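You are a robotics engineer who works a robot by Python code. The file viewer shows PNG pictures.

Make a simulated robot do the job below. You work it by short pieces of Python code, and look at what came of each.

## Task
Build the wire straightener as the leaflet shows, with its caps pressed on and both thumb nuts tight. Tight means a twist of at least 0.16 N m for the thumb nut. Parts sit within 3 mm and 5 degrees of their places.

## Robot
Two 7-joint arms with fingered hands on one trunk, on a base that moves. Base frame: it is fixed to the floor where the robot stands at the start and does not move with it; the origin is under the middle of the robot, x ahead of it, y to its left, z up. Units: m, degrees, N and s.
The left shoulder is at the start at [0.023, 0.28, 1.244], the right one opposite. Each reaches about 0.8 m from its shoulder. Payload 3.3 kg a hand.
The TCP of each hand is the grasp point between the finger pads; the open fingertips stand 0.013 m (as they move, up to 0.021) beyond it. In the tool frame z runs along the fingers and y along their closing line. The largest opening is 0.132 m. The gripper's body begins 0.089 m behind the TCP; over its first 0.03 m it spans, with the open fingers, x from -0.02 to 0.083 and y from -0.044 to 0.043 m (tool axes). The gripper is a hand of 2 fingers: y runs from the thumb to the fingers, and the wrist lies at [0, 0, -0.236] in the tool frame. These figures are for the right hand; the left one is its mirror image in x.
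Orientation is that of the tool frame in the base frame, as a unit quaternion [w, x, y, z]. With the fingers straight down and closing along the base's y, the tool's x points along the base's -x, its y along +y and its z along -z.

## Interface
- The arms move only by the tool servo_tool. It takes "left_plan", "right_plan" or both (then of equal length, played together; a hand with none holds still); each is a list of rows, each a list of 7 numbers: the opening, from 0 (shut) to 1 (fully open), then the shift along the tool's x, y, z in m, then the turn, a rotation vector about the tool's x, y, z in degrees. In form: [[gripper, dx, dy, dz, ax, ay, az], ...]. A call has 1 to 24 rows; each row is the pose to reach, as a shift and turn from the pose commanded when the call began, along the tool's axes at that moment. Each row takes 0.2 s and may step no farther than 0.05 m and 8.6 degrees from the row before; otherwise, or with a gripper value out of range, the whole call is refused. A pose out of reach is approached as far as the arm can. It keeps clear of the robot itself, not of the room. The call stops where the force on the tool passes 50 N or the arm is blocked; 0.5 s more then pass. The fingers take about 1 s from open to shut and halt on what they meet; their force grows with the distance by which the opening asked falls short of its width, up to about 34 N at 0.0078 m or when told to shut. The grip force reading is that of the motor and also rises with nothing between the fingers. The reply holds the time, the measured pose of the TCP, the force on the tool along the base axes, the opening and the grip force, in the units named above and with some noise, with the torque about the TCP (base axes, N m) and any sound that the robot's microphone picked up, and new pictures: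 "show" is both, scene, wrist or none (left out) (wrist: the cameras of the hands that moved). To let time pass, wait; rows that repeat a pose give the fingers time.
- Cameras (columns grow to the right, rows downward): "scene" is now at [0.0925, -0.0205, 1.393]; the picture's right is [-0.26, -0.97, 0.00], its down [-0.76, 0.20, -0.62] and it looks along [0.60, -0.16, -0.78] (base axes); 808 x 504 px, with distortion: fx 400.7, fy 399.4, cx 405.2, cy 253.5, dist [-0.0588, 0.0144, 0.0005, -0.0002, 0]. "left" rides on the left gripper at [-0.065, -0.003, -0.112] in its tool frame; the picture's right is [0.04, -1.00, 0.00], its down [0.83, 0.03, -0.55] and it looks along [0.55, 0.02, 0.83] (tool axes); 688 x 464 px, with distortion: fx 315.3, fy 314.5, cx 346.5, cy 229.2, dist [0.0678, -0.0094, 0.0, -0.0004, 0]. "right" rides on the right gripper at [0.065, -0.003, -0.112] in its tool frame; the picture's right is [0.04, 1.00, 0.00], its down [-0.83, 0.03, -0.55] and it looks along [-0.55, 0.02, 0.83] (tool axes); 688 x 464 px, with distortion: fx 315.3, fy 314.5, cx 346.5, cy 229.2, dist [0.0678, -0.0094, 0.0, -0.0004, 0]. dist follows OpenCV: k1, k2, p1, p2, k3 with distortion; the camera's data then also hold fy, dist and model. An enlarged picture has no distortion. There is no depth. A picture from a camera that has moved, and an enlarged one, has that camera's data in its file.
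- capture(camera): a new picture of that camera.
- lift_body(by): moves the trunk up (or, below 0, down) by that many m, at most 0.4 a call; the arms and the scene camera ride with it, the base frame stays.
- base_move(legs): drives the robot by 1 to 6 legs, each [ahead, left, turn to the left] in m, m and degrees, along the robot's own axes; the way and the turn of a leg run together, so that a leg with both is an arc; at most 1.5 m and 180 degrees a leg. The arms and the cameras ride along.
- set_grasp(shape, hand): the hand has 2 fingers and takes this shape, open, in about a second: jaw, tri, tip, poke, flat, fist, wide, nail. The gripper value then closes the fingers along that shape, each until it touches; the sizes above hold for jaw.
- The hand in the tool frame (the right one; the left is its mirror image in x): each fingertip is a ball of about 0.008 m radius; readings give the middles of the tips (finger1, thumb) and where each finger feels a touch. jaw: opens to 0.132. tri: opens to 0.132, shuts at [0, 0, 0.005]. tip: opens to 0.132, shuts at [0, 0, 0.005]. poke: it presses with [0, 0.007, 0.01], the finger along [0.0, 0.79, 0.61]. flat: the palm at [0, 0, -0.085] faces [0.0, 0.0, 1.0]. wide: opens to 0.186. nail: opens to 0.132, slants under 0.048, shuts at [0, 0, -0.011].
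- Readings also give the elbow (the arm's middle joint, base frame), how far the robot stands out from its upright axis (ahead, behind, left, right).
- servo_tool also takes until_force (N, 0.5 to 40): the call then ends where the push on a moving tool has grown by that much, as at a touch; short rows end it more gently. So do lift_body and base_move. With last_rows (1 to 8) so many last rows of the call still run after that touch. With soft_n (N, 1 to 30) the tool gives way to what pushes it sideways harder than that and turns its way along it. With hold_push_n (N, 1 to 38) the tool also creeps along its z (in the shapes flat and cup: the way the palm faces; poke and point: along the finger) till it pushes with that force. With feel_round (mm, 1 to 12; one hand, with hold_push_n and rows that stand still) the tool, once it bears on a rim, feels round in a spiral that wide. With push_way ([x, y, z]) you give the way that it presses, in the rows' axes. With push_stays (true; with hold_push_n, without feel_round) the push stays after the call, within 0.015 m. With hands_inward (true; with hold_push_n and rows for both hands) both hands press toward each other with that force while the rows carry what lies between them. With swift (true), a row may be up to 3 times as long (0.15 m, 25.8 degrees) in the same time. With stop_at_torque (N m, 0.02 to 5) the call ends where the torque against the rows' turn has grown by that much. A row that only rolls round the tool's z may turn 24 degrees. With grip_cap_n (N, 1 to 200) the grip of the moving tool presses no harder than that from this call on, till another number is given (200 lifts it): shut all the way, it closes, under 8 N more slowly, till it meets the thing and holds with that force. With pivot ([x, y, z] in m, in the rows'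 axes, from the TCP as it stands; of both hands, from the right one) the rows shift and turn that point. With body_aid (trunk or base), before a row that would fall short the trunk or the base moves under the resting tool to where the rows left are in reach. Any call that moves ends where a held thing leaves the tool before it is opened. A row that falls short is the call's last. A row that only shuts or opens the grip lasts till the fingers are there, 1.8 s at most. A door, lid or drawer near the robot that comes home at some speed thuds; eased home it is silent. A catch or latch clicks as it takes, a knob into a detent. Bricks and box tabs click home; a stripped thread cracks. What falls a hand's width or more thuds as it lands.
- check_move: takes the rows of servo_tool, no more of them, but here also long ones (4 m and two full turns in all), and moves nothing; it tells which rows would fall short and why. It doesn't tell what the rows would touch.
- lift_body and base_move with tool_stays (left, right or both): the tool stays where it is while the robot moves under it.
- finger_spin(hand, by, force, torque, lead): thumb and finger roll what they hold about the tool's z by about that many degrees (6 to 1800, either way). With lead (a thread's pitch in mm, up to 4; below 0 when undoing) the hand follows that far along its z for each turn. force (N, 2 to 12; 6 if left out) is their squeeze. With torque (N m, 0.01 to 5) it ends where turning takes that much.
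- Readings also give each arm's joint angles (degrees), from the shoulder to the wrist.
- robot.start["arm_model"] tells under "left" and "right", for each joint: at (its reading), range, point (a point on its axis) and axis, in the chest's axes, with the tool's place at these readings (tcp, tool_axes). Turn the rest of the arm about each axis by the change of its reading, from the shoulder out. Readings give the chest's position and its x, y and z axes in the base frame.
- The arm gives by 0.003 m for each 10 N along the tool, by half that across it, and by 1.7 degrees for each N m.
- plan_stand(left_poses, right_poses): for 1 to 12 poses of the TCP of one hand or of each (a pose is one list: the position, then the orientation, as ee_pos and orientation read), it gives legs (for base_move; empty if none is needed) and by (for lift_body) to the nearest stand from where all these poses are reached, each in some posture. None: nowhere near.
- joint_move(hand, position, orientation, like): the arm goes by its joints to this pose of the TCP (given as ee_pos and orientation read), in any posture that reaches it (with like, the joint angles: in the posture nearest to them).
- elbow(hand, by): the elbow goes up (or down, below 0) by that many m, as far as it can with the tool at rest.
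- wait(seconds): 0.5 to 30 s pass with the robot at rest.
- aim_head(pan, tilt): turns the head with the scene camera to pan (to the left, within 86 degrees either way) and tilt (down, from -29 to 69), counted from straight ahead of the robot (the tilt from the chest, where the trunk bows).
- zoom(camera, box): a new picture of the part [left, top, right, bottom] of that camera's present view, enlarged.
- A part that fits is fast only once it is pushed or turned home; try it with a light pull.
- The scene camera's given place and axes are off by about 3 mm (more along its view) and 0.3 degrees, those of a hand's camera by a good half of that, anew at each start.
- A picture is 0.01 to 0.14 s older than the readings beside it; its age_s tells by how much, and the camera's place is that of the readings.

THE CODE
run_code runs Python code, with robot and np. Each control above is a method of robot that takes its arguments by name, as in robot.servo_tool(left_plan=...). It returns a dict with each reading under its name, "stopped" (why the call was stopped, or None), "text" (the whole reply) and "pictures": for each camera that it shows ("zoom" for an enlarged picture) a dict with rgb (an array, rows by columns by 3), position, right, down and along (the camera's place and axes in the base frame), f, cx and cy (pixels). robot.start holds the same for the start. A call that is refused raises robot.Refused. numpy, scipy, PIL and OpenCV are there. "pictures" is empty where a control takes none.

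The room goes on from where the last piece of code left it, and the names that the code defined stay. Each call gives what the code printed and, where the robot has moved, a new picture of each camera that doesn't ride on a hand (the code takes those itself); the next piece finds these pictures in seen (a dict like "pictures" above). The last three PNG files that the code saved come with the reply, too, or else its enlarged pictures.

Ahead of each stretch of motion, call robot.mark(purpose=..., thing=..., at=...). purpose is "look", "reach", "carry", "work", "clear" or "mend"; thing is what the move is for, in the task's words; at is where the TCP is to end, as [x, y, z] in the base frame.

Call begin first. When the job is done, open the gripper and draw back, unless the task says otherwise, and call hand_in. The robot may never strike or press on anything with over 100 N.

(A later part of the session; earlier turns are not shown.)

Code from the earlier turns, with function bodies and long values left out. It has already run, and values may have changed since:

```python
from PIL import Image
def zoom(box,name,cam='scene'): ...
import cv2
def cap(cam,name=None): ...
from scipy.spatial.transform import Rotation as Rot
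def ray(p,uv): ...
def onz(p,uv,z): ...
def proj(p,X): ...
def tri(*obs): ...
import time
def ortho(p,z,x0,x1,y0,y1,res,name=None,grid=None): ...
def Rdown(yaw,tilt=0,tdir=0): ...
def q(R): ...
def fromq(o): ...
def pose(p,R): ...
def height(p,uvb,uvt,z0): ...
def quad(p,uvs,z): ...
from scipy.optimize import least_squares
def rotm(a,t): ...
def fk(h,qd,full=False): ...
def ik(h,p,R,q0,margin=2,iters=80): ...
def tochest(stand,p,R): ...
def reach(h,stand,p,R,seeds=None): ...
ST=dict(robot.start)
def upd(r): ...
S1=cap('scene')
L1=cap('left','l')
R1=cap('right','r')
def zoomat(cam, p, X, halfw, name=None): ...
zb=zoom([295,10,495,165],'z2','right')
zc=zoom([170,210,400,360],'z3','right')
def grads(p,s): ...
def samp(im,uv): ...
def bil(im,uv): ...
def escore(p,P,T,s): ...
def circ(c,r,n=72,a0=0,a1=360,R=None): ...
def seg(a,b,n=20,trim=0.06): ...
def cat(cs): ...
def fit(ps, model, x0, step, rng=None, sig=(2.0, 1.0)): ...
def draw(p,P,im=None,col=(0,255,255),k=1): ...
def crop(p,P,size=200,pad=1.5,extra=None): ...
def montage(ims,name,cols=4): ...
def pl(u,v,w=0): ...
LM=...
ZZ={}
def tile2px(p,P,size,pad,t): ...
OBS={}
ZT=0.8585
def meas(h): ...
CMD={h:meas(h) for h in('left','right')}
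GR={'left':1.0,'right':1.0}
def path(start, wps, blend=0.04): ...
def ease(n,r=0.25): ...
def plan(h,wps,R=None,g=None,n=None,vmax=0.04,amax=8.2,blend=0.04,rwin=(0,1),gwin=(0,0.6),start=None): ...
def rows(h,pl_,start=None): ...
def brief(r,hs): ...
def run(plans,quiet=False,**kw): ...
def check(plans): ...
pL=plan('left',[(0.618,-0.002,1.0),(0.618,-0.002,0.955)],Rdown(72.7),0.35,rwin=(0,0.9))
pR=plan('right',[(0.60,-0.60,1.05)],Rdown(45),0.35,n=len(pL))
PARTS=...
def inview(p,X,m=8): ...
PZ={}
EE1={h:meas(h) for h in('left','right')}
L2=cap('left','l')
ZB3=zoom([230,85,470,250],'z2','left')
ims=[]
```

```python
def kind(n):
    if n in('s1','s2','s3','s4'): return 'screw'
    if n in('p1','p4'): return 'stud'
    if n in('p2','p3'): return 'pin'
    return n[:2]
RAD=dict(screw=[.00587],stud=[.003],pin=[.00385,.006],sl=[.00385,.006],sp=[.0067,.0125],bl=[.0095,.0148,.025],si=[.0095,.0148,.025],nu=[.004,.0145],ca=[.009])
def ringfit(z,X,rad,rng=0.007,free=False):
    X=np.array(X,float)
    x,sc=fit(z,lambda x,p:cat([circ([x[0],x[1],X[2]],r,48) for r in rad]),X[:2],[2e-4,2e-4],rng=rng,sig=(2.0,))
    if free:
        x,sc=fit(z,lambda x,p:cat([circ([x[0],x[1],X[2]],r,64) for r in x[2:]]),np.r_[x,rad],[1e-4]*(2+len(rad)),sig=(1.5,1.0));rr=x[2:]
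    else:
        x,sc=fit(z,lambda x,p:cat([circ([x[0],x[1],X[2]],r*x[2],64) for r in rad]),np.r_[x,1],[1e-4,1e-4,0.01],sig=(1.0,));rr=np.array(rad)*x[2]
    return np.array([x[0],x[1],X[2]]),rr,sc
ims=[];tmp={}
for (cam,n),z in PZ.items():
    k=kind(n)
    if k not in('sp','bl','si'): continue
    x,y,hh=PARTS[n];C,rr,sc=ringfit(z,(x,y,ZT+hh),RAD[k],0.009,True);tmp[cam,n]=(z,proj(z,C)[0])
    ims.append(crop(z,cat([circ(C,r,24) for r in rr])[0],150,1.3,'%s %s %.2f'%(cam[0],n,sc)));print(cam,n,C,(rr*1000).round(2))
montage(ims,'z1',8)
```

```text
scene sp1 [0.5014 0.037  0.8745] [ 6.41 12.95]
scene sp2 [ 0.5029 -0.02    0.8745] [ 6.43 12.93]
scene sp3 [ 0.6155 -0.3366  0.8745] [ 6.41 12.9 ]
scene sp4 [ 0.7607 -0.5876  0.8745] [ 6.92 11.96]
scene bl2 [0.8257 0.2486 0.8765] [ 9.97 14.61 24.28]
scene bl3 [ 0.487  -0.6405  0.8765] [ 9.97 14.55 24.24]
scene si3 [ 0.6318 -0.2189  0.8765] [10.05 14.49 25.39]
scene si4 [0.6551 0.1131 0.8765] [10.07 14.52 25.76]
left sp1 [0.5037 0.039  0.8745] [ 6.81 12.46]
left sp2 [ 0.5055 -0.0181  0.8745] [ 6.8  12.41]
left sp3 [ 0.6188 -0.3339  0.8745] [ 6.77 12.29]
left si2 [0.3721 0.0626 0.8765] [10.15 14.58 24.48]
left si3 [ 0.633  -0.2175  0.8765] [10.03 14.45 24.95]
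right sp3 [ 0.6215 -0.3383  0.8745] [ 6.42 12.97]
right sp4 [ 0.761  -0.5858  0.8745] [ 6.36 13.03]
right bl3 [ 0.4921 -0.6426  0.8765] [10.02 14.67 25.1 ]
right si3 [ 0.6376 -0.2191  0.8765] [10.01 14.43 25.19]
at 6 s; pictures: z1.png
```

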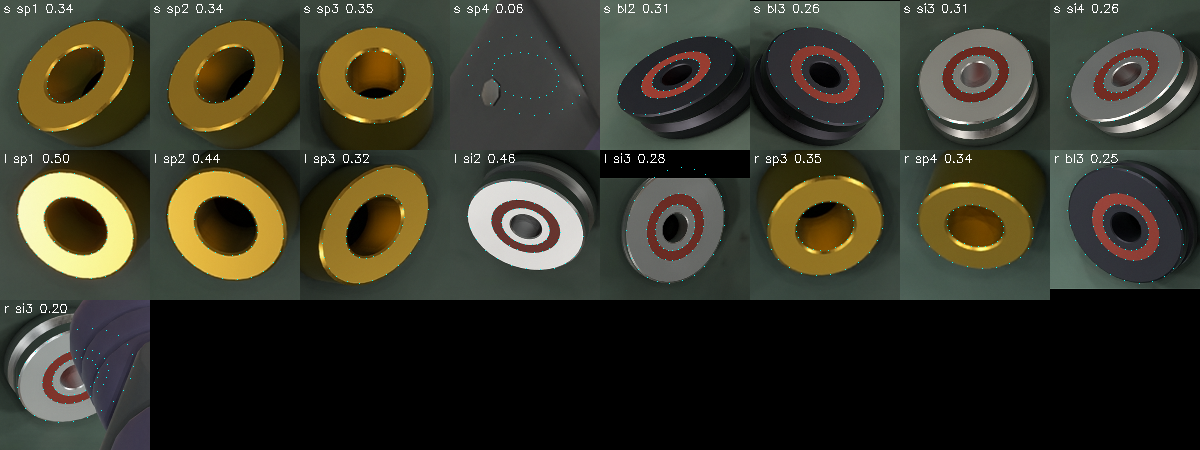

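```python
for i in range(3):
    p=cap('left');print(p['position'],p['along'],p['age_s'],ZB3['position']);time.sleep(0.3)
RAD.update(sp=[.0066,.0128],bl=[.010,.0145],si=[.010,.0145])
def camR(p):
    M=np.array([p['right'],p['down'],p['along']]).T;U,_,V=np.linalg.svd(M);return U@V
def nrm(z,uv): return np.array([(uv[0]-z['cx'])/z['f'],(uv[1]-z['cy'])/z['f']])
STN=[]
def station(cam,p,ee=None,tips=None):
    s=dict(cam=cam,pos=np.array(p['position']),R=camR(p),ee=ee,obs={},pic=p,zs={});STN.append(s);return s
MAP={n:X.copy() for n,(X,r) in LM.items()}
MAP.update({n:np.array([x,y,ZT+hh]) for n,(x,y,hh) in PARTS.items()})
st1={c:station(c,p,EE1.get(c)) for c,p in (('scene',S1),('left',L1),('right',R1))}
for (c,n),(z,uv) in list(OBS.items())+list(tmp.items()):
    if (c,n) in (('scene','sp4'),('right','si3')): continue
    st1[c]['obs'][n]=nrm(z,uv)
for n in list(MAP):
    ob=[(o[0],o[1]) for (c,m),o in list(OBS.items())+list(tmp.items()) if m==n and n in st1[c]['obs']]
    if len(ob)>=2: MAP[n]=tri(*ob)[0]
def look(s,names,rng=0.005,zs=None,p=None):
    p=p or s['pic'];ims=[]
    for n in names:
        k=kind(n)
        if k not in RAD or not inview(p,MAP[n]): continue
        z=zs[n] if zs else zoomat(s['cam'],p,MAP[n],RAD[k][-1]*1.5+0.016)
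        if not zs: z={**z,**{kk:p[kk] for kk in('position','right','down','along')}}
        C,rr,sc=ringfit(z,MAP[n],RAD[k],rng);s['obs'][n]=nrm(z,proj(z,C)[0]);s['zs'][n]=z
        ims.append(crop(z,cat([circ(C,r,20) for r in rr])[0],110,1.6,'%s %s %.2f'%(s['cam'][0],n,sc)))
    return ims
ims=[]
for c in st1:
    zs={n:z for (cc,n),z in PZ.items() if cc==c and n[:2]=='sl'};ims+=look(st1[c],zs,0.009,zs)
L2=cap('left');R2=cap('right');S2=cap('scene')
st2={c:station(c,p,meas(c) if c!='scene' else None) for c,p in (('scene',S2),('left',L2),('right',R2))}
ims+=look(st2['left'],['slB','sp1','si3','sp3','s2','p1'],0.008)
ims+=look(st2['right'],['slC','s2','s3','s4','p3','p4','sp1','sp2'],0.008)
ims+=look(st2['scene'],['slA','slB','slC','s1','s2','s3','s4','p1','p2','p3','p4','sp1','sp2','sp3','sp4','bl3','si3'],0.008)
montage(ims,'z1',10)
```

```text
[0.6362 0.0619 1.0666] [-0.1847 -0.5232 -0.8319] 0.017 [0.6362 0.0619 1.0666]
[0.6362 0.0619 1.0666] [-0.1847 -0.5232 -0.8319] 0.017 [0.6362 0.0619 1.0666]
[0.6362 0.0619 1.0666] [-0.1847 -0.5232 -0.8319] 0.017 [0.6362 0.0619 1.0666]
at 6 s; pictures: z1.png
```

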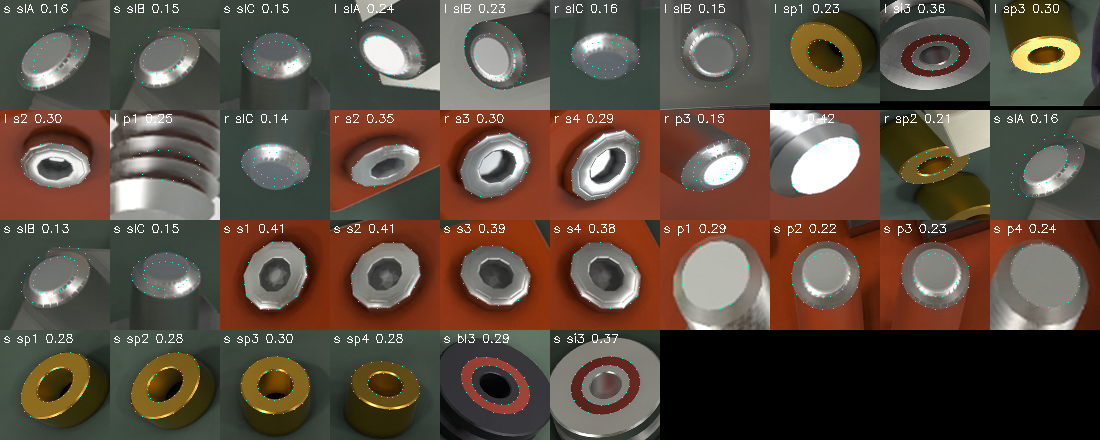

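```python
RAD=dict(screw=[(.00587,0)],stud=[(.003,0)],pin=[(.00385,0),(.006,-.0021)],sl=[(.00385,0),(.006,-.0021)],sp=[(.0066,0),(.0128,0)],bl=[(.010,0),(.0145,0)],si=[(.010,0),(.0145,0)],nu=[(.004,0),(.0145,0)],ca=[(.009,0)])
def rings(C,rad,k=1,n=48,R=None):
    up=np.array([0,0,1.]) if R is None else R[:,2]
    return cat([circ(np.array(C)+dz*up,r*k,n,R=R) for r,dz in rad])
def ringfit(z,X,rad,rng=0.007,R=None):
    X=np.array(X,float)
    x,sc=fit(z,lambda x,p:rings([x[0],x[1],X[2]],rad,R=R),X[:2],[2e-4,2e-4],rng=rng,sig=(2.0,))
    x,sc=fit(z,lambda x,p:rings([x[0],x[1],X[2]],rad,x[2],64,R=R),np.r_[x,1],[1e-4,1e-4,0.01],sig=(1.0,))
    return np.array([x[0],x[1],X[2]]),x[2],sc
POSEK=('position','right','down','along')
def look(s,names,rng=0.005,zs=None,p=None):
    p=p or s['pic'];ims=[]
    for n in names:
        k=kind(n)
        if k not in RAD or not inview(p,MAP[n]): continue
        z=zs[n] if zs else zoomat(s['cam'],p,MAP[n],RAD[k][-1][0]*1.5+0.016)
        z={**z,**{kk:p[kk] for kk in POSEK}}
        C,kk,sc=ringfit(z,MAP[n],RAD[k],rng);s['obs'][n]=nrm(z,proj(z,C)[0]);s['zs'][n]={a:b for a,b in z.items() if not a.startswith('_g')}
        ims.append(crop(z,rings(C,RAD[k],kk,20)[0],110,1.6,'%s %s %.2f'%(s['cam'][0],n,sc)))
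    return ims
del st2['left']['obs']['p1'],st2['left']['zs']['p1'],st2['right']['obs']['s2']
ims=[]
for (c,n),z in ZZ.items():
    if n in('p2','p3') and n in st1[c]['obs']: st1[c]['zs'][n]=z
for s in STN:
    ims+=look(s,[n for n in s['zs'] if kind(n) in('pin','sl')],0.008,s['zs'])
montage(ims,'z1',10)
NOM={'left':(np.array([-0.065,-0.003,-0.112]),camR(dict(right=[0.04,-1,0],down=[0.83,0.03,-0.55],along=[0.55,0.02,0.83]))),
     'right':(np.array([0.065,-0.003,-0.112]),camR(dict(right=[0.04,1,0],down=[-0.83,0.03,-0.55],along=[-0.55,0.02,0.83])))}
def intool(z,h,M=None):
    t,R=(M or NOM)[h];return {**z,'position':t,'right':R[:,0],'down':R[:,1],'along':R[:,2]}
def ballfit(h,c,sgn,M=None):
    p=intool(cap(h),h,M);z=intool(zoomat(h,p,c,0.018),h,M);c=np.array(c,float)
    def model(x,p):
        C=np.array([x[0],x[1],c[2]]);d=C-p['position'];d/=np.linalg.norm(d)
        e1=np.array([0,-sgn,0.45]);e1=e1-d*(e1@d);e1/=np.linalg.norm(e1);e2=np.cross(d,e1)
        return circ(C,x[2],40,-80,80,np.array([e1,e2,d]).T)
    x,sc=fit(z,model,[c[0],c[1],0.008],[2e-4]*3,rng=0.004,sig=(2.,1.))
    return x,crop(z,model(x,z)[0],220,1.8,h),nrm(z,proj(z,[x[0],x[1],c[2]])[0])
ims=[];BALL=[]
for h in('left','right'):
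    for c in ST[h+'_fingertips']:
        x,im,nn=ballfit(h,c,np.sign(c[1]));print(h,c,x);ims.append(im);BALL.append((h,np.array(c),nn))
montage(ims,'z2',4)
```

```text
left [0.0003, 0.0306, 0.005] [0.0014 0.0313 0.0079]
left [-0.0001, -0.0315, 0.0049] [ 0.0017 -0.0312  0.0086]
right [0.0, 0.0302, 0.0044] [-0.0002  0.0292  0.0079]
right [0.0, -0.0324, 0.0047] [-0.0008 -0.0333  0.0086]
at 6 s; pictures: z1.png, z2.png
```

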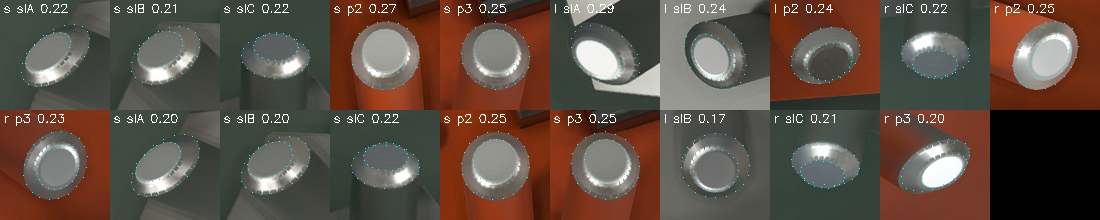

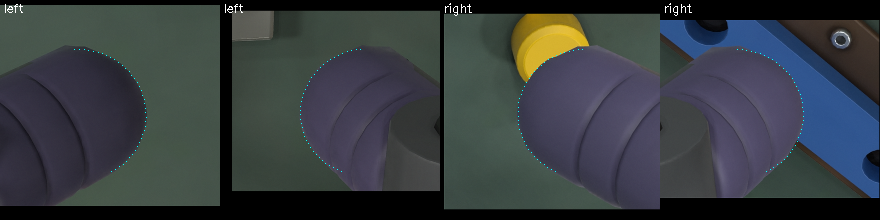

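```python
def rv(v): return Rot.from_rotvec(v).as_matrix()
def lg(M): return Rot.from_matrix(M).as_rotvec()
D=np.pi/180
MOUNT=dict(NOM);NMT=dict(NOM);SC=(np.zeros(3),np.eye(3))
def BA(verbose=True):
    global SC
    names=sorted({n for s in STN for n in s['obs']});ni={n:i for i,n in enumerate(names)};nL=len(names)
    grp={}
    for n in names:
        k=kind(n) if '#' not in n else None
        if k: grp.setdefault({'bl':'si'}.get(k,k),[]).append(ni[n])
    def unpack(x):
        X=x[:3*nL].reshape(-1,3);o=3*nL;M={};N={}
        for h in('left','right'):
            M[h]=(NOM[h][0]+x[o:o+3],NOM[h][1]@rv(x[o+3:o+6]));N[h]=(NOM[h][0]+x[o+6:o+9],NOM[h][1]@rv(x[o+9:o+12]));o+=12
        sc=(x[o:o+3],rv(x[o+3:o+6]));o+=6
        return X,M,N,sc,x[o:].reshape(-1,6)
    def res(x,store=False):
        X,M,N,sc,S=unpack(x);out=[];o=3*nL
        for h in('left','right'):
            out+=[(x[o:o+3]-x[o+6:o+9])/.0015,(x[o+3:o+6]-x[o+9:o+12])/(.17*D),x[o+6:o+9]/.0003,x[o+9:o+12]/(.3*D)];o+=12
        out+=[x[o:o+3]/np.array([.003,.003,.005]),x[o+3:o+6]/(.3*D)]
        for s,d in zip(STN,S):
            p=s['pos']+d[:3];R=rv(d[3:])@s['R'];out+=[d[:3]/.0008,d[3:]/(.1*D)]
            if s['cam']=='scene': pc=p+R@sc[0];Rc=R@sc[1];T=None
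            else:
                h=s['cam'];Rt=R@N[h][1].T;pt=p-Rt@N[h][0];pc=pt+Rt@M[h][0];Rc=Rt@M[h][1];T=(pt,Rt)
                if s['ee'] is not None: out+=[(pt-s['ee'][0])/.0008,lg(Rt@s['ee'][1].as_matrix().T)/(.12*D)]
            if s['obs']:
                Y=(X[[ni[n] for n in s['obs']]]-pc)@Rc;e=(Y[:,:2]/Y[:,2:]-np.array(list(s['obs'].values())))*Y[:,2:]
                e=e/.00012;out.append((e/np.sqrt(np.sqrt(1+(e*e).sum(1,keepdims=True)/4))).ravel())
                if store: s['res']=dict(zip(s['obs'],(np.linalg.norm(e,axis=1)*.12).round(2)))
            if store: s['cam_pose']=(pc,Rc);s['tool']=T
        for h,c,nn in BALL:
            Y=(c-M[h][0])@M[h][1];out.append((Y[:2]/Y[2]-nn)*Y[2]/.0005)
        for k,ii in grp.items(): out.append((X[ii,2]-X[ii,2].mean())/.0001)
        out.append((X-np.array([MAP[n] for n in names])).ravel()/.02)
        return np.concatenate(out)
    x0=np.r_[np.array([MAP[n] for n in names]).ravel(),np.zeros(30+6*len(STN))]
    r=least_squares(res,x0,x_scale=1e-3,method='lm');res(r.x,True)
    X,M,N,SC,S=unpack(r.x);MOUNT.update(M);NMT.update(N)
    for n in names: MAP[n]=X[ni[n]].copy()
    sd=np.sqrt(np.diag(np.linalg.inv(r.jac.T@r.jac)));o=3*nL
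    print('cost',round(r.cost,1),'n',len(r.fun)-len(r.x))
    for h in('left','right'):
        print(h,'M',(r.x[o:o+3]*1000).round(2),(r.x[o+3:o+6]/D).round(2),'sd',(sd[o:o+3]*1000).round(2),(sd[o+3:o+6]/D).round(2),'N',(r.x[o+6:o+9]*1000).round(2),(r.x[o+9:o+12]/D).round(2));o+=12
    print('scene',(r.x[o:o+3]*1000).round(2),(r.x[o+3:o+6]/D).round(2))
    for i,(s,d) in enumerate(zip(STN,S)):
        if verbose or i>=len(STN)-2: print(s['cam'],(d[:3]*1000).round(1),(d[3:]/D).round(2),{n:float(v) for n,v in s.get('res',{}).items() if v>0.25},'tool',None if s['tool'] is None else s['tool'][0])
    if verbose:
        for n in names: print(n,MAP[n],(sd[3*ni[n]:3*ni[n]+3]*1000).round(2))
BA()
```

```text
cost 31.6 n 196
left M [-1.11 -0.11  0.04] [0.08 0.21 0.16] sd [0.46 0.39 0.66] [0.09 0.1  0.1 ] N [-0.12  0.13  0.19] [-0.01 -0.09  0.06]
right M [-0.02  0.44  0.49] [ 0.15  0.24 -0.28] sd [0.5 0.4 0.7] [0.09 0.09 0.1 ] N [0.11 0.12 0.17] [ 0.    0.12 -0.21]
scene [-0.11 -3.37  1.88] [ 0.05 -0.   -0.16]
scene [ 0.1 -0.   0.1] [-0.01  0.01  0.01] {} tool None
left [-0.2 -0.2  1.2] [-0.06  0.03  0.02] {'sp1': 0.34, 'sp2': 0.29} tool [ 0.5772 -0.1317  1.1192]
right [ 0.  -1.   0.1] [-0.01 -0.04  0.08] {} tool [ 0.4598 -0.4516  1.1606]
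scene [ 0.1 -0.   0. ] [-0.01 -0.01  0.01] {} tool None
left [ 0.7 -0.6  0.2] [ 0.04 -0.07  0.02] {} tool [ 0.6151 -0.0003  0.9551]
right [0.4 0.7 1. ] [-0.04  0.08 -0.07] {'p3': 0.33} tool [ 0.5986 -0.598   1.0513]
bl2 [0.8256 0.2452 0.8791] [0.98 1.03 0.67]
bl3 [ 0.4914 -0.6411  0.8791] [0.66 0.68 0.67]
p1 [ 0.4361 -0.21    0.9399] [0.45 0.41 0.64]
p2 [ 0.4396 -0.282   0.9231] [0.45 0.4  0.64]
p3 [ 0.4431 -0.354   0.923 ] [0.47 0.41 0.64]
p4 [ 0.4465 -0.4259  0.9399] [0.49 0.44 0.64]
s1 [ 0.4055 -0.1575  0.8795] [0.49 0.45 0.66]
s2 [ 0.5145 -0.1522  0.8795] [0.44 0.41 0.65]
s3 [ 0.5302 -0.476   0.8795] [0.51 0.47 0.65]
s4 [ 0.4212 -0.4813  0.8794] [0.56 0.5  0.66]
si2 [0.375  0.0578 0.8791] [0.71 0.68 0.67]
si3 [ 0.6343 -0.2201  0.8791] [0.43 0.39 0.66]
si4 [0.6563 0.1102 0.8791] [0.68 0.71 0.67]
slA [0.5242 0.1244 0.9055] [0.62 0.68 0.66]
slB [ 0.6223 -0.0029  0.9054] [0.52 0.52 0.66]
slC [ 0.8869 -0.4633  0.9054] [0.68 0.65 0.66]
sp1 [0.5046 0.0356 0.8747] [0.56 0.57 0.66]
sp2 [ 0.5064 -0.0213  0.8747] [0.51 0.51 0.67]
sp3 [ 0.6201 -0.3379  0.8747] [0.44 0.4  0.66]
sp4 [ 0.7597 -0.5844  0.8747] [0.68 0.67 0.67]
at 6 s; pictures: none, as the robot has not moved
```

```python
def setpose(z,pc,Rc): return {**z,'position':pc,'right':Rc[:,0],'down':Rc[:,1],'along':Rc[:,2]}
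def posed(z,s): return setpose(z,*s['cam_pose'])
def rect(c,a,b,hd,n=16,trim=0.08):
    u=np.array([np.cos(hd*D),np.sin(hd*D),0]);v=np.array([-u[1],u[0],0]);c=np.array(c,float)
    K=[c+sa*a/2*u+sb*b/2*v for sa,sb in((1,1),(1,-1),(-1,-1),(-1,1))]
    return cat([seg(K[i],K[(i+1)%4],n,trim) for i in range(4)])
ims=[]
SLH={}
for n,hd,pp in (('slB',72.7,[posed(ZB3,st2['left']),posed(PZ['scene','slB'],st1['scene']),posed(PZ['left','slB'],st1['left'])]),('slA',80.7,[posed(PZ['scene','slA'],st1['scene']),posed(PZ['left','slA'],st1['left'])]),('slC',10,[posed(PZ['scene','slC'],st1['scene']),posed(PZ['right','slC'],st1['right'])])):
    m=lambda x,p:rect(x[:3],x[4],x[5],x[3])
    x,sc=fit(pp,m,[MAP[n][0],MAP[n][1],0.8755,hd,.0495,.0435],[3e-4,3e-4,3e-4,1,3e-4,3e-4],sig=(4.,2.,1.))
    print(n,x,MAP[n]);SLH[n]=x[3]
    ims+=[crop(p,m(x,p)[0],220,1.3) for p in pp]
montage(ims,'z1',4)
PH=float(np.degrees(np.arctan2(MAP['p4'][0]-MAP['p1'][0]+MAP['s3'][0]-MAP['s2'][0]+MAP['s4'][0]-MAP['s1'][0],MAP['p1'][1]-MAP['p4'][1]+MAP['s2'][1]-MAP['s3'][1]+MAP['s1'][1]-MAP['s4'][1])))
PO=np.mean([MAP[n] for n in('p1','p2','p3','p4')],0);PO[2]=0.8775
def topl(X):
    d=np.array(X)-PO;c,s=np.cos(PH*D),np.sin(PH*D);return np.array([c*d[0]+s*d[1],-s*d[0]+c*d[1],d[2]])
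print(PH,PO,{n:(topl(MAP[n])*1000).round(1) for n in LM})
def plview(p,w,u0,u1,v0,v1,res,name=None,lines=()):
    us=np.arange(u1,u0,-res);vs=np.arange(v1,v0,-res);V,U=np.meshgrid(vs,us);c,s=np.cos(PH*D),np.sin(PH*D)
    P=np.stack([c*U-s*V,s*U+c*V,0*U+w],-1).reshape(-1,3)+PO;uv=proj(p,P).astype(np.float32)
    im=cv2.remap(p['rgb'],uv[:,0].reshape(U.shape),uv[:,1].reshape(U.shape),cv2.INTER_CUBIC)
    for u in np.arange(np.ceil(u0/.01)*.01,u1,.01):
        r=int(round((u1-u)/res));cv2.line(im,(0,r),(8,r),(255,255,0),1);cv2.putText(im,'%d'%round(u*1000),(10,r+4),0,0.35,(255,255,0),1)
    for v in np.arange(np.ceil(v0/.01)*.01,v1,.01):
        cc=int(round((v1-v)/res));cv2.line(im,(cc,0),(cc,8),(255,255,0),1);cv2.putText(im,'%d'%round(v*1000),(cc-12,20),0,0.35,(255,255,0),1)
    if name: Image.fromarray(im).save(name+'.png')
    return im
zp=posed(zoomat('scene',S2,pl(.04,-.11,0),0.09),st2['scene'])
a=plview(zp,.006,.0,.095,-.18,-.03,0.0002);b=plview(posed(zb,st1['right']),.006,.0,.095,-.18,-.03,0.0002)
Image.fromarray(np.vstack([a,b])).save('z2.png')
```

```text
slB [ 0.6224 -0.0028  0.8746 73.253   0.0495  0.0437] [ 0.6223 -0.0029  0.9054]
slA [ 0.524   0.1245  0.8748 81.0017  0.0496  0.0428] [0.5242 0.1244 0.9055]
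slC [ 0.8876 -0.4632  0.8747 11.1905  0.0489  0.0439] [ 0.8869 -0.4633  0.9054]
2.7753668514143706 [ 0.4413 -0.318   0.8775] {'s1': array([-28., 162.,   2.]), 's2': array([ 81.1, 162. ,   2. ]), 's3': array([  81.1, -162.2,    2. ]), 's4': array([ -28. , -162.1,    1.9]), 'p1': array([ -0. , 108.1,  62.4]), 'p2': array([ 0. , 36. , 45.6]), 'p3': array([ -0. , -36. ,  45.5]), 'p4': array([  -0. , -108.1,   62.4])}
at 6 s; pictures: z1.png, z2.png
```

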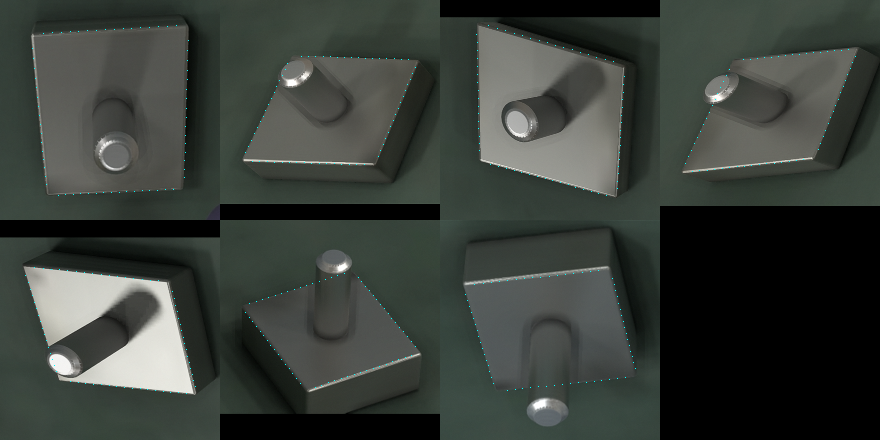

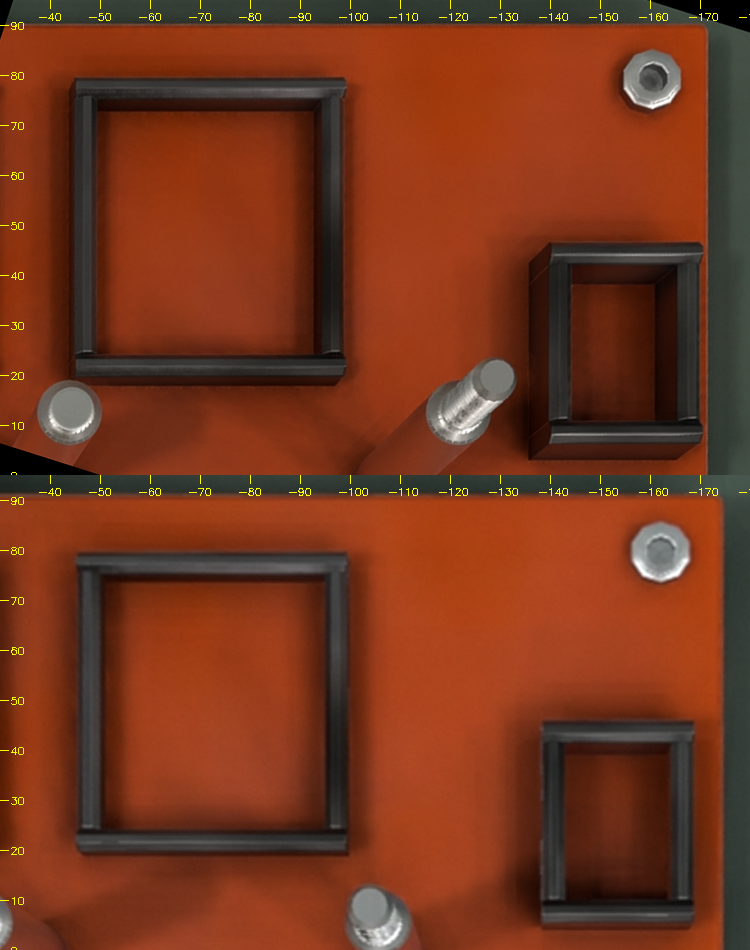

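```python
ZT=0.8597
def sync(h,s): CMD[h]=(s['tool'][0].copy(),Rot.from_matrix(s['tool'][1]))
sync('left',st2['left']);sync('right',st2['right'])
def mid(h): return np.mean(ST[h+'_fingertips'],0)
def tcp_for(h,tipc,R,m=(0,-0.0005,0.005)): return np.array(tipc)-R.apply(m)
Rg=Rdown(SLH['slB']);pg=tcp_for('left',[*MAP['slB'][:2],0.893],Rg)
pl_=plan('left',[pg+[0,0,0.03],pg],Rg,0.22,n=5,rwin=(0,0.6),blend=0.02)
r=run({'left':pl_})
L3=cap('left','l')
def toolfrom(h,p):
    # tool pose from the camera's place and the TCP reading
    Rt=camR(p)@NMT[h][1].T;pt=p['position']-Rt@NMT[h][0];pe,Re=meas(h)
    Rt=Rot.from_matrix([Rt,Re.as_matrix()]).mean();return (pt+pe)/2,Rt
def campose(h,T):
    Rt=T[1].as_matrix();return T[0]+Rt@MOUNT[h][0],Rt@MOUNT[h][1]
def snap(h):
    p=cap(h);T=toolfrom(h,p);return setpose(p,*campose(h,T)),T
def zoomp(h,p,X,hw): 
    z=zoomat(h,p,X,hw);return {**z,**{k:p[k] for k in POSEK}}
p,T=snap('left');z=zoomp('left',p,MAP['slB'],0.04)
C,k,sc=ringfit(z,MAP['slB'],RAD['sl'],0.004);print(T[0],pg,C,k,'pin in tool',T[1].inv().apply(C-T[0]),ST['left_fingertips'])
Image.fromarray(draw(z,rings(C,RAD['sl'])[0])).save('z1.png')
```

```text
t=7.3 stopped=None
 left p=[ 0.6227 -0.0031  0.8979] yaw=73.5 z=[-0.005  0.004] F=[-0.7, 0.6, -0.7] T=[0.01, -0.03, -0.02] open=0.0299 grip=0.1 q=[103.4, 21.8, -123.1, 85.5, -62.8, 13.6, -42.9]
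 | left joints allow a turn about the tool's z of: [140.0, -220.0]
[ 0.6226 -0.0029  0.8981] [ 0.6218 -0.0027  0.898 ] [ 0.6247 -0.0038  0.9054] 0.9967811580122394 pin in tool [ 0.0003 -0.0022 -0.0073] [[0.0002, 0.0238, 0.0052], [-0.0003, -0.0245, 0.0052]]
at 7 s; pictures: scene, l.png, z1.png
```

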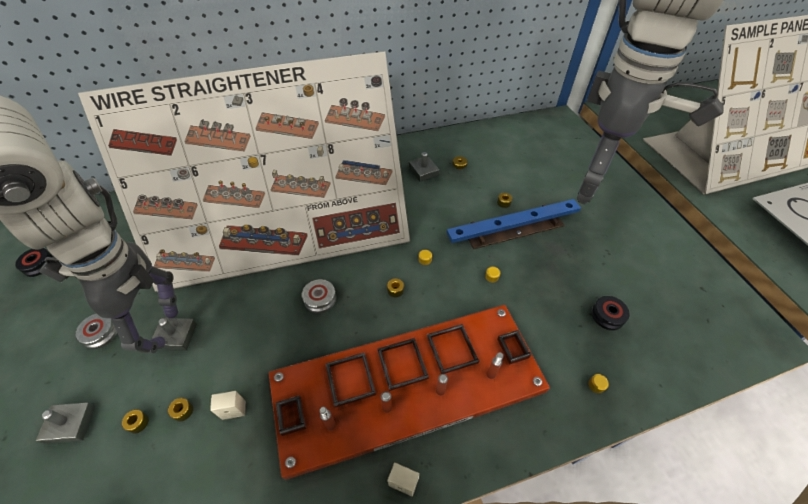

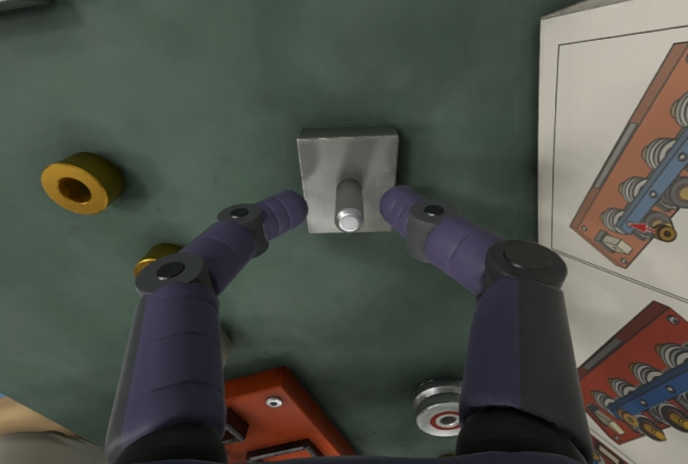

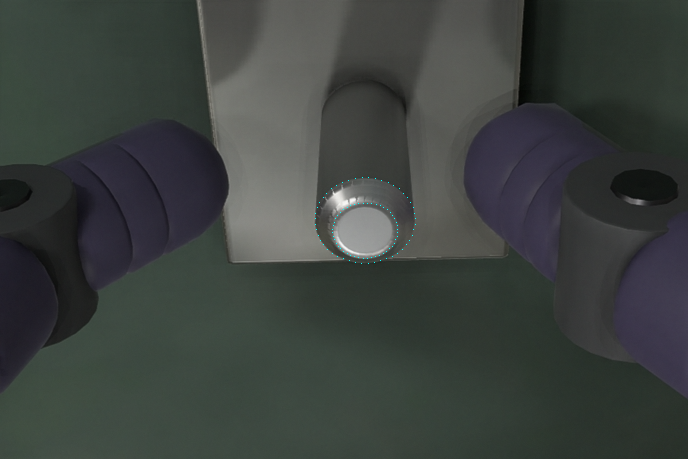

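```python
def rel(h,d=(0,0,0),g=None,world=False,n=1):
    p0,R0=CMD[h];g=GR[h] if g is None else g;d=np.array(d,float);d=d if world else R0.apply(d)
    return [(g,p0+d*(i+1)/n,R0) for i in range(n)]
a=rel('left',(0,-0.0015,0),0.16);a.append((0.0,a[0][1],a[0][2]))
r=run({'left':a},grip_cap_n=20)
print(r['text'])
p,T=snap('left');z=zoomp('left',p,MAP['slB'],0.04)
C,k,sc=ringfit(z,MAP['slB'],RAD['sl'],0.004);print(T[0],C,k,'pin in tool',T[1].inv().apply(C-T[0]))
Image.fromarray(draw(z,rings(C,RAD['sl'])[0])).save('z1.png')
```

```text
t=9.3 stopped=None
 left p=[ 0.6243 -0.002   0.898 ] yaw=73.5 z=[-0.005  0.004] F=[0.3, -0.5, 0.4] T=[0.03, -0.02, 0.01] open=0.0089 grip=8.9 q=[103.3, 21.6, -123.1, 85.0, -62.8, 13.8, -43.1]
 | left_touch: [[0.001, 0.0062, 0.005], [0.0013, -0.0072, 0.0043]]
 | left joints allow a turn about the tool's z of: [140.0, -220.0]
clock: 9.3
left_ee_pos: [0.6243, -0.002, 0.898]
left_orientation: [-0.001, -0.598, 0.801, 0.003]
left_wrist_force: [0.3, -0.5, 0.4]
left_ft_torque: [0.03, -0.02, 0.01]
left_opening: 0.0089
left_grasp_force: 8.9
left_shape: jaw
left_fingertips: [[0.0, 0.0118, 0.0056], [0.0004, -0.0124, 0.0048]]
left_touch: [[0.001, 0.0062, 0.005], [0.0013, -0.0072, 0.0043]]
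left_joint angles: [103.3, 21.6, -123.1, 85.0, -62.8, 13.8, -43.1]
left_elbow: [0.4824, 0.1209, 1.2857]
right_ee_pos: [0.5996, -0.5971, 1.0524]
right_orientation: [0.0, -0.383, 0.924, -0.002]
right_wrist_force: [-1.0, -0.2, -0.3]
right_ft_torque: [-0.02, -0.02, 0.0]
right_opening: 0.0463
right_grasp_force: 0.0
right_shape: jaw
right_fingertips: [[0.0, 0.0302, 0.0044], [0.0, -0.0324, 0.0047]]
right_joint angles: [133.2, 36.4, -135.4, 94.8, -70.1, 30.9, 5.3]
right_elbow: [0.4018, -0.6778, 1.3947]
left joints allow a turn about the tool's z of: [140.0, -220.0]
trunk travel left (down, up): [-0.525, 0.236]
robot x, y, heading: [0.1839, -0.2414, 0.1]
stands out: [0.499, 0.285, 0.439, 0.515]
chest position: [0.1907, -0.2414, 1.2417]
chest axes: [[0.9998, -0.0012, -0.0191], [0.0012, 1.0, 0.0006], [0.0191, -0.0006, 0.9998]]
head pan, tilt: [-14.9, 51.3]
[ 0.6238 -0.0019  0.8983] [ 0.6235 -0.0028  0.9054] 1.0009284137670782 pin in tool [ 0.0009  0.0001 -0.0071]
at 9 s; pictures: scene, z1.png
```

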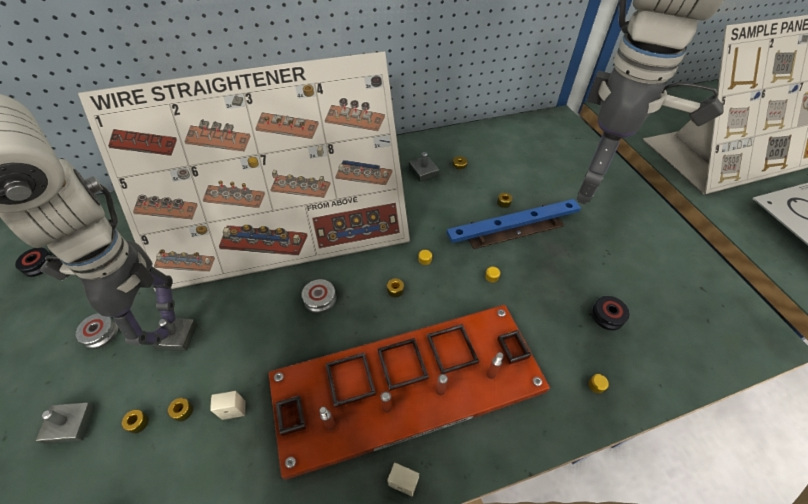

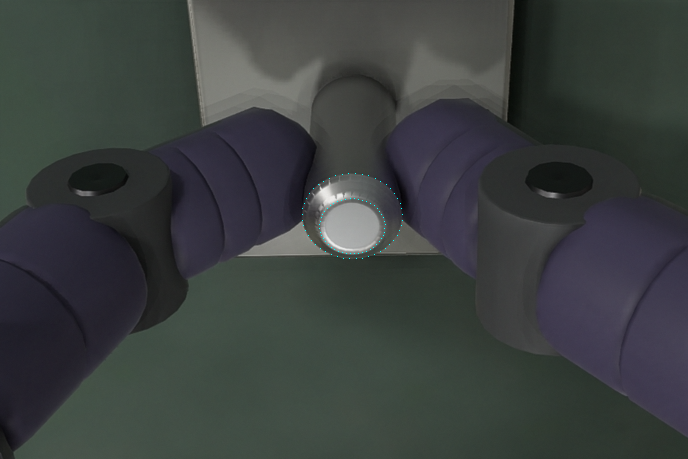

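```python
PK={1:(.05,.072),2:(.05,0),3:(.05,-.072)}
CMD['left']=(T[0],T[1])
Rp=Rdown(PH);tgt=pl(*PK[2]);hov=np.array([tgt[0],tgt[1],0.942])
p0=CMD['left'][0]
pl_=plan('left',[p0+[0,0,0.07],hov+[0,0,0.03],hov],Rp,rwin=(0.15,0.9),blend=0.05)
print(len(pl_));check({'left':pl_})
robot.mark(purpose='carry',thing='first slider block',at=[float(tgt[0]),float(tgt[1]),0.916])
r=run({'left':pl_})
p,T=snap('left');Image.fromarray(p['rgb']).save('l.png')
```

```text
13
left hand would fall short: row 10, 11, 12, 13 (row 10: the arm would meet the robot's body; short by 0.016 m and 3.0 degrees; no clear posture reaches the last pose from here; it does with the base 0.0 m ahead and -0.1 to the left; it does with the tool turned by [-15.0, -1.0, 0.0] degrees about the base axes; with body_aid the robot looks for a place from which the rows are in reach)
left fingertips at the last pose, as now bent (base frame): [[0.491, -0.305, 0.937], [0.493, -0.328, 0.938]]
t=11.7 stopped=None
 left p=[ 0.5171 -0.2571  0.973 ] yaw=16.1 z=[-0.001  0.004] F=[-0.4, -1.2, -1.2] T=[0.0, 0.0, 0.0] open=0.0093 grip=19.7 q=[114.2, -15.0, -111.0, 85.7, -64.5, 24.2, -61.8]
 | left_touch: [[0.0011, 0.0065, 0.003], [0.0002, -0.006, 0.0039]]
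 | left hand out of reach, approached as far as the arm can: row 10 (row 10: the arm would meet the robot's body; short by 0.016 m and 3.0 degrees)
 | left joints allow a turn about the tool's z of: [0.0, -240.0]
at 12 s; pictures: scene, l.png
```

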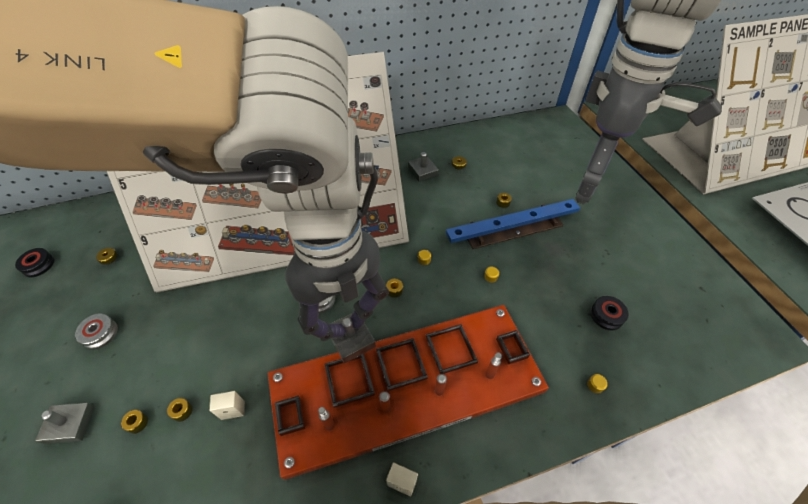

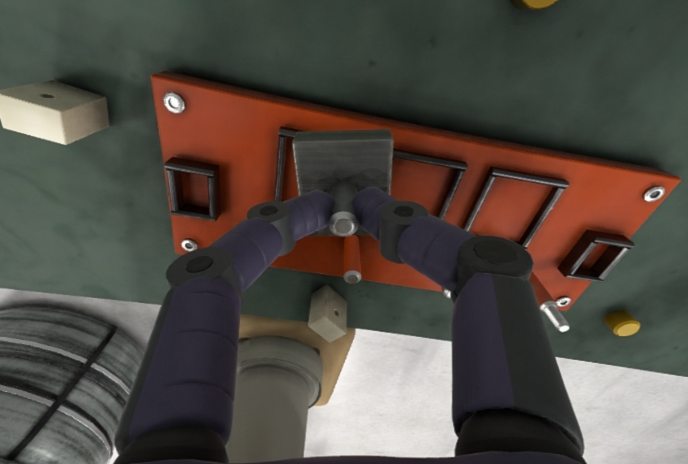

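```python
CMD['left']=T
def base(): return np.array(ST['robot x, y, heading'],float)
def rob2w(xy,b=None):
    b=base() if b is None else b;c,s=np.cos(b[2]*D),np.sin(b[2]*D);return np.array([b[0]+c*xy[0]-s*xy[1],b[1]+s*xy[0]+c*xy[1]])
def w2rob(xy,b=None):
    b=base() if b is None else b;c,s=np.cos(b[2]*D),np.sin(b[2]*D);d=np.array(xy[:2])-b[:2];return np.array([c*d[0]+s*d[1],-s*d[0]+c*d[1]])
def oracle(h,p,R,via=None):
    pl_=([(GR[h],np.array(via[0]),via[1])] if via else [])+[(GR[h],np.array(p,float),R)]
    t=robot.check_move(**{h+'_plan':rows(h,pl_)})['text']
    if t.startswith('every row'): return '#'
    return '.' if 'no clear posture' in t or 'no posture' in t else 'o'
t0=time.time()
ys=np.arange(0.70,-0.06,-0.03)
print('     ',ys.round(2))
via=(np.r_[rob2w((0.38,0.22)),0.98],Rdown(90))
for z in (0.875,0.96):
    print('z',z)
    for x in np.arange(0.53,0.13,-0.03):
        print('%.2f'%x,' '.join(oracle('left',np.r_[rob2w((x,y)),z],Rdown(90),via) for y in ys))
        if time.time()-t0>200: break
print(time.time()-t0)
```

```text
[ 0.7   0.67  0.64  0.61  0.58  0.55  0.52  0.49  0.46  0.43  0.4   0.37  0.34  0.31  0.28  0.25  0.22  0.19  0.16  0.13  0.1   0.07  0.04  0.01 -0.02 -0.05]
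z 0.875
0.53 . . . . . . o o o o o # # # # # # # o o o o . . . .
0.50 . . . . o o o # # # # # # # # # # # # # # o . . . .
0.47 . . . o o o # # # # # # # # # # # # # # # # o . . .
0.44 . o o o # # # # # # # # # # # # # # # # # # # o . .
0.41 . o o # # # # # # # # # # # # # # # # # # # # # o .
0.38 o o # # # # # # # # # # # # # # # # # # # # # # o .
0.35 o # # # # # # # # # # # # # # # # # # # # # # # # o
0.32 # # # # # # # # # # # # # # # # # # # # # # # # # o
0.29 # # # # # # # # # # # # # # # # # # # # # # # # # o
0.26 # # # # # # # # # # # # # # # # # # # # # # # # # o
0.23 # # # # # # # # # # # # # # # # # # # # # # # # # .
0.20 # # # # # # # # # # # # # o o o # # # # # # # # o .
0.17 o # # # # # # # # # # o o o o o o o # # # # # o o .
0.14 o o o # # # # # # o o o o o o o o o o o o . . . . .
z 0.96
0.53 . . . . . . o o o o # # # # # # # # # o o o . . . .
0.50 . . . . o o o o # # # # # # # # # # # # # o . . . .
0.47 . . . o o o # # # # # # # # # # # # # # # # . . . .
0.44 . . o o # # # # # # # # # # # # # # # # # # # . . .
0.41 . o o # # # # # # # # # # # # # # # # # # # # # . .
0.38 o o # # # # # # # # # # # # # # # # # # # # # # . .
0.35 o # # # # # # # # # # # # # # # # # # # # # # # # .
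0.32 o # # # # # # # # # # # # # # # # # # # # # # # # o
0.29 # # # # # # # # # # # # # # # # # # # # # # # # # o
0.26 # o o o o o o o # # # # # # # # # # # # # # # # # o
0.23 o o o o o o o o o # # # o o o o o # # # # # # # # o
0.20 o o o o o o o o o o o o o o o o o o o # # # # # o .
0.17 o o o o o o o o o o o o o o o o o o o o o o o o o .
0.14 o o o o o o o o o o o o o o o o o o o o o o . . . .
76.36535310745239
at 12 s; pictures: scene
```

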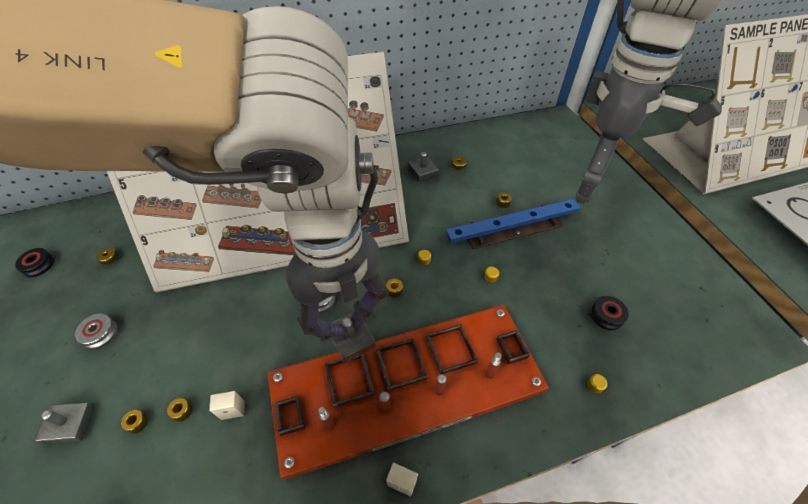

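```python
def ok(plans):
    t=robot.check_move(**{h+'_plan':rows(h,plans[h][::-1][::-(-len(plans[h])//24)][::-1]) for h in plans})['text']
    if not t.startswith('every row'): raise RuntimeError(t)
def go(plans,**kw):
    ok(plans);return run(plans,**kw)
def drive(legs,**kw):
    r=upd(robot.base_move(legs=legs,**kw))
    for h in CMD: CMD[h]=meas(h)
    print('base',base(),r['stopped'],[l for l in r['text'].split('\n') if not l.startswith(('clock','left_','right_','trunk','robot x','stands','chest','head','left joints','right joints'))]);return r
drive([[0,-0.08,0]])
pl_=plan('left',[hov+[0,0,0.015],hov],Rp,n=4,rwin=(0,0.8))
r=go({'left':pl_})
p,T=snap('left');Image.fromarray(p['rgb']).save('l.png')
```

```text
base [ 0.1813 -0.3202 -0.1   ] None []
t=14.5 stopped=None
 left p=[ 0.4913 -0.3165  0.944 ] yaw=2.8 z=[0.002 0.006] F=[-0.1, 0.3, -1.6] T=[-0.04, 0.0, -0.02] open=0.0093 grip=19.7 q=[112.0, -12.2, -112.7, 96.7, -60.9, 17.2, -68.0]
 | left_touch: [[0.0008, 0.0063, 0.0036], [0.0004, -0.0066, 0.0034]]
 | left joints allow a turn about the tool's z of: [60.0, -250.0]
at 15 s; pictures: scene, l.png
```

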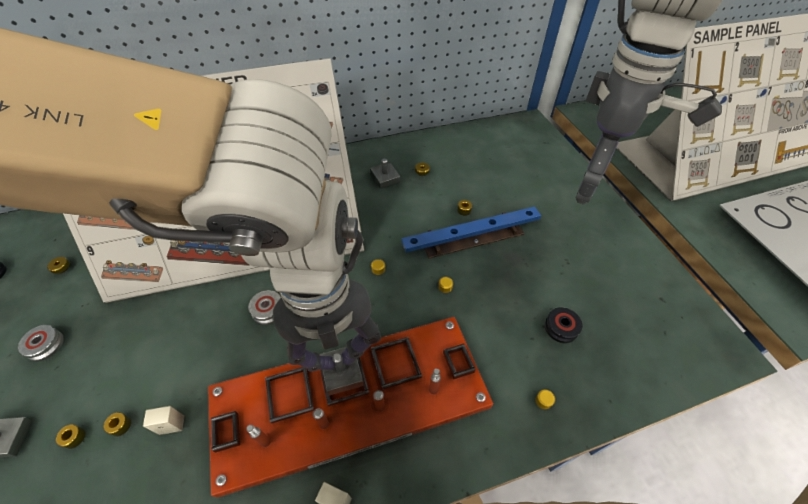

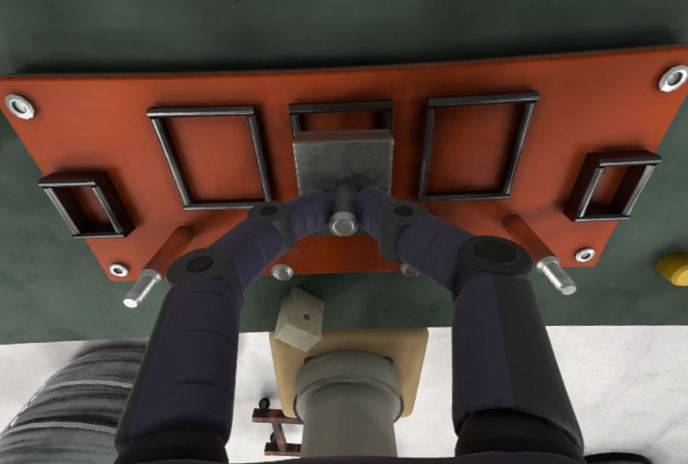

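```python
def predicted(cam,p):
    if cam=='scene':
        R=camR(p);return setpose(p,p['position']+R@SC[0],R@SC[1])
    return setpose(p,*campose(cam,toolfrom(cam,p)))
def reg(cam,names,rng=0.004,show=None):
    p=cap(cam);s=station(cam,p,meas(cam) if cam!='scene' else None);pp=predicted(cam,p)
    ims=look(s,names,rng,p=pp)
    # robust pose from these landmarks, with the readings as a weak prior
    ns=list(s['obs']);R0=camR(pp);p0=pp['position']
    def res(d):
        Y=(np.array([MAP[n] for n in ns])-p0-d[:3])@(rv(d[3:])@R0);e=(Y[:,:2]/Y[:,2:]-np.array([s['obs'][n] for n in ns]))*Y[:,2:]/.00015
        return np.r_[e.ravel(),d[:3]/.0015,d[3:]/(.2*D)]
    if ns:
        r=least_squares(res,np.zeros(6),x_scale=1e-3,loss='soft_l1');d=r.x
        e=np.linalg.norm(r.fun[:-6].reshape(-1,2),axis=1)*.15
        for n,v in zip(list(ns),e):
            if v>0.7: print('  drop',n,round(v,2));del s['obs'][n];ns.remove(n)
        if ns: r=least_squares(res,d,x_scale=1e-3,loss='soft_l1');d=r.x;e=np.linalg.norm(r.fun[:-6].reshape(-1,2),axis=1)*.15
    else: d=np.zeros(6);e=[]
    pc=p0+d[:3];Rc=rv(d[3:])@R0;s['cam_pose']=(pc,Rc)
    if cam!='scene':
        Rt=Rc@MOUNT[cam][1].T;s['tool']=(pc-Rt@MOUNT[cam][0],Rt)
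    print(cam,'reg d',(d[:3]*1000).round(1),(d[3:]/D).round(2),dict(zip(ns,np.round(e,2).tolist())),'tool',s['tool'][0] if cam!='scene' else '')
    s['pp']=setpose(p,pc,Rc);s['ims']=ims
    return s
def zs_(s,X,hw): return zoomp(s['cam'],s['pp'],X,hw)
sl=reg('left',['s1','s2','s3','s4','p1','p2','p4'])
ss=reg('scene',['s1','s2','s3','s4','p1','p2','p3','p4','sp1','sp2','bl3','sp4','slC'])
montage(sl['ims']+ss['ims'],'z1',10)
zl=zs_(sl,sl['tool'][0]-[0,0,0.02],0.05);zsn=zs_(ss,sl['tool'][0]-[0,0,0.03],0.06)
Image.fromarray(zl['rgb']).save('z2.png');Image.fromarray(zsn['rgb']).save('z3.png')
```

```text
left reg d [ 0.4  0.  -0.9] [-0.09  0.   -0.04] {'s1': 0.03, 's2': 0.06, 's3': 0.04, 's4': 0.04, 'p1': 0.04, 'p2': 0.01, 'p4': 0.02} tool [ 0.4912 -0.3164  0.9432]
scene reg d [ 0.3 -0.3  0.2] [0.01 0.   0.02] {'s1': 0.07, 's2': 0.07, 's3': 0.05, 's4': 0.01, 'p1': 0.06, 'p2': 0.04, 'p3': 0.03, 'p4': 0.04, 'sp1': 0.07, 'sp2': 0.04, 'bl3': 0.02, 'sp4': 0.07, 'slC': 0.06} tool
at 15 s; pictures: z1.png, z2.png, z3.png
```

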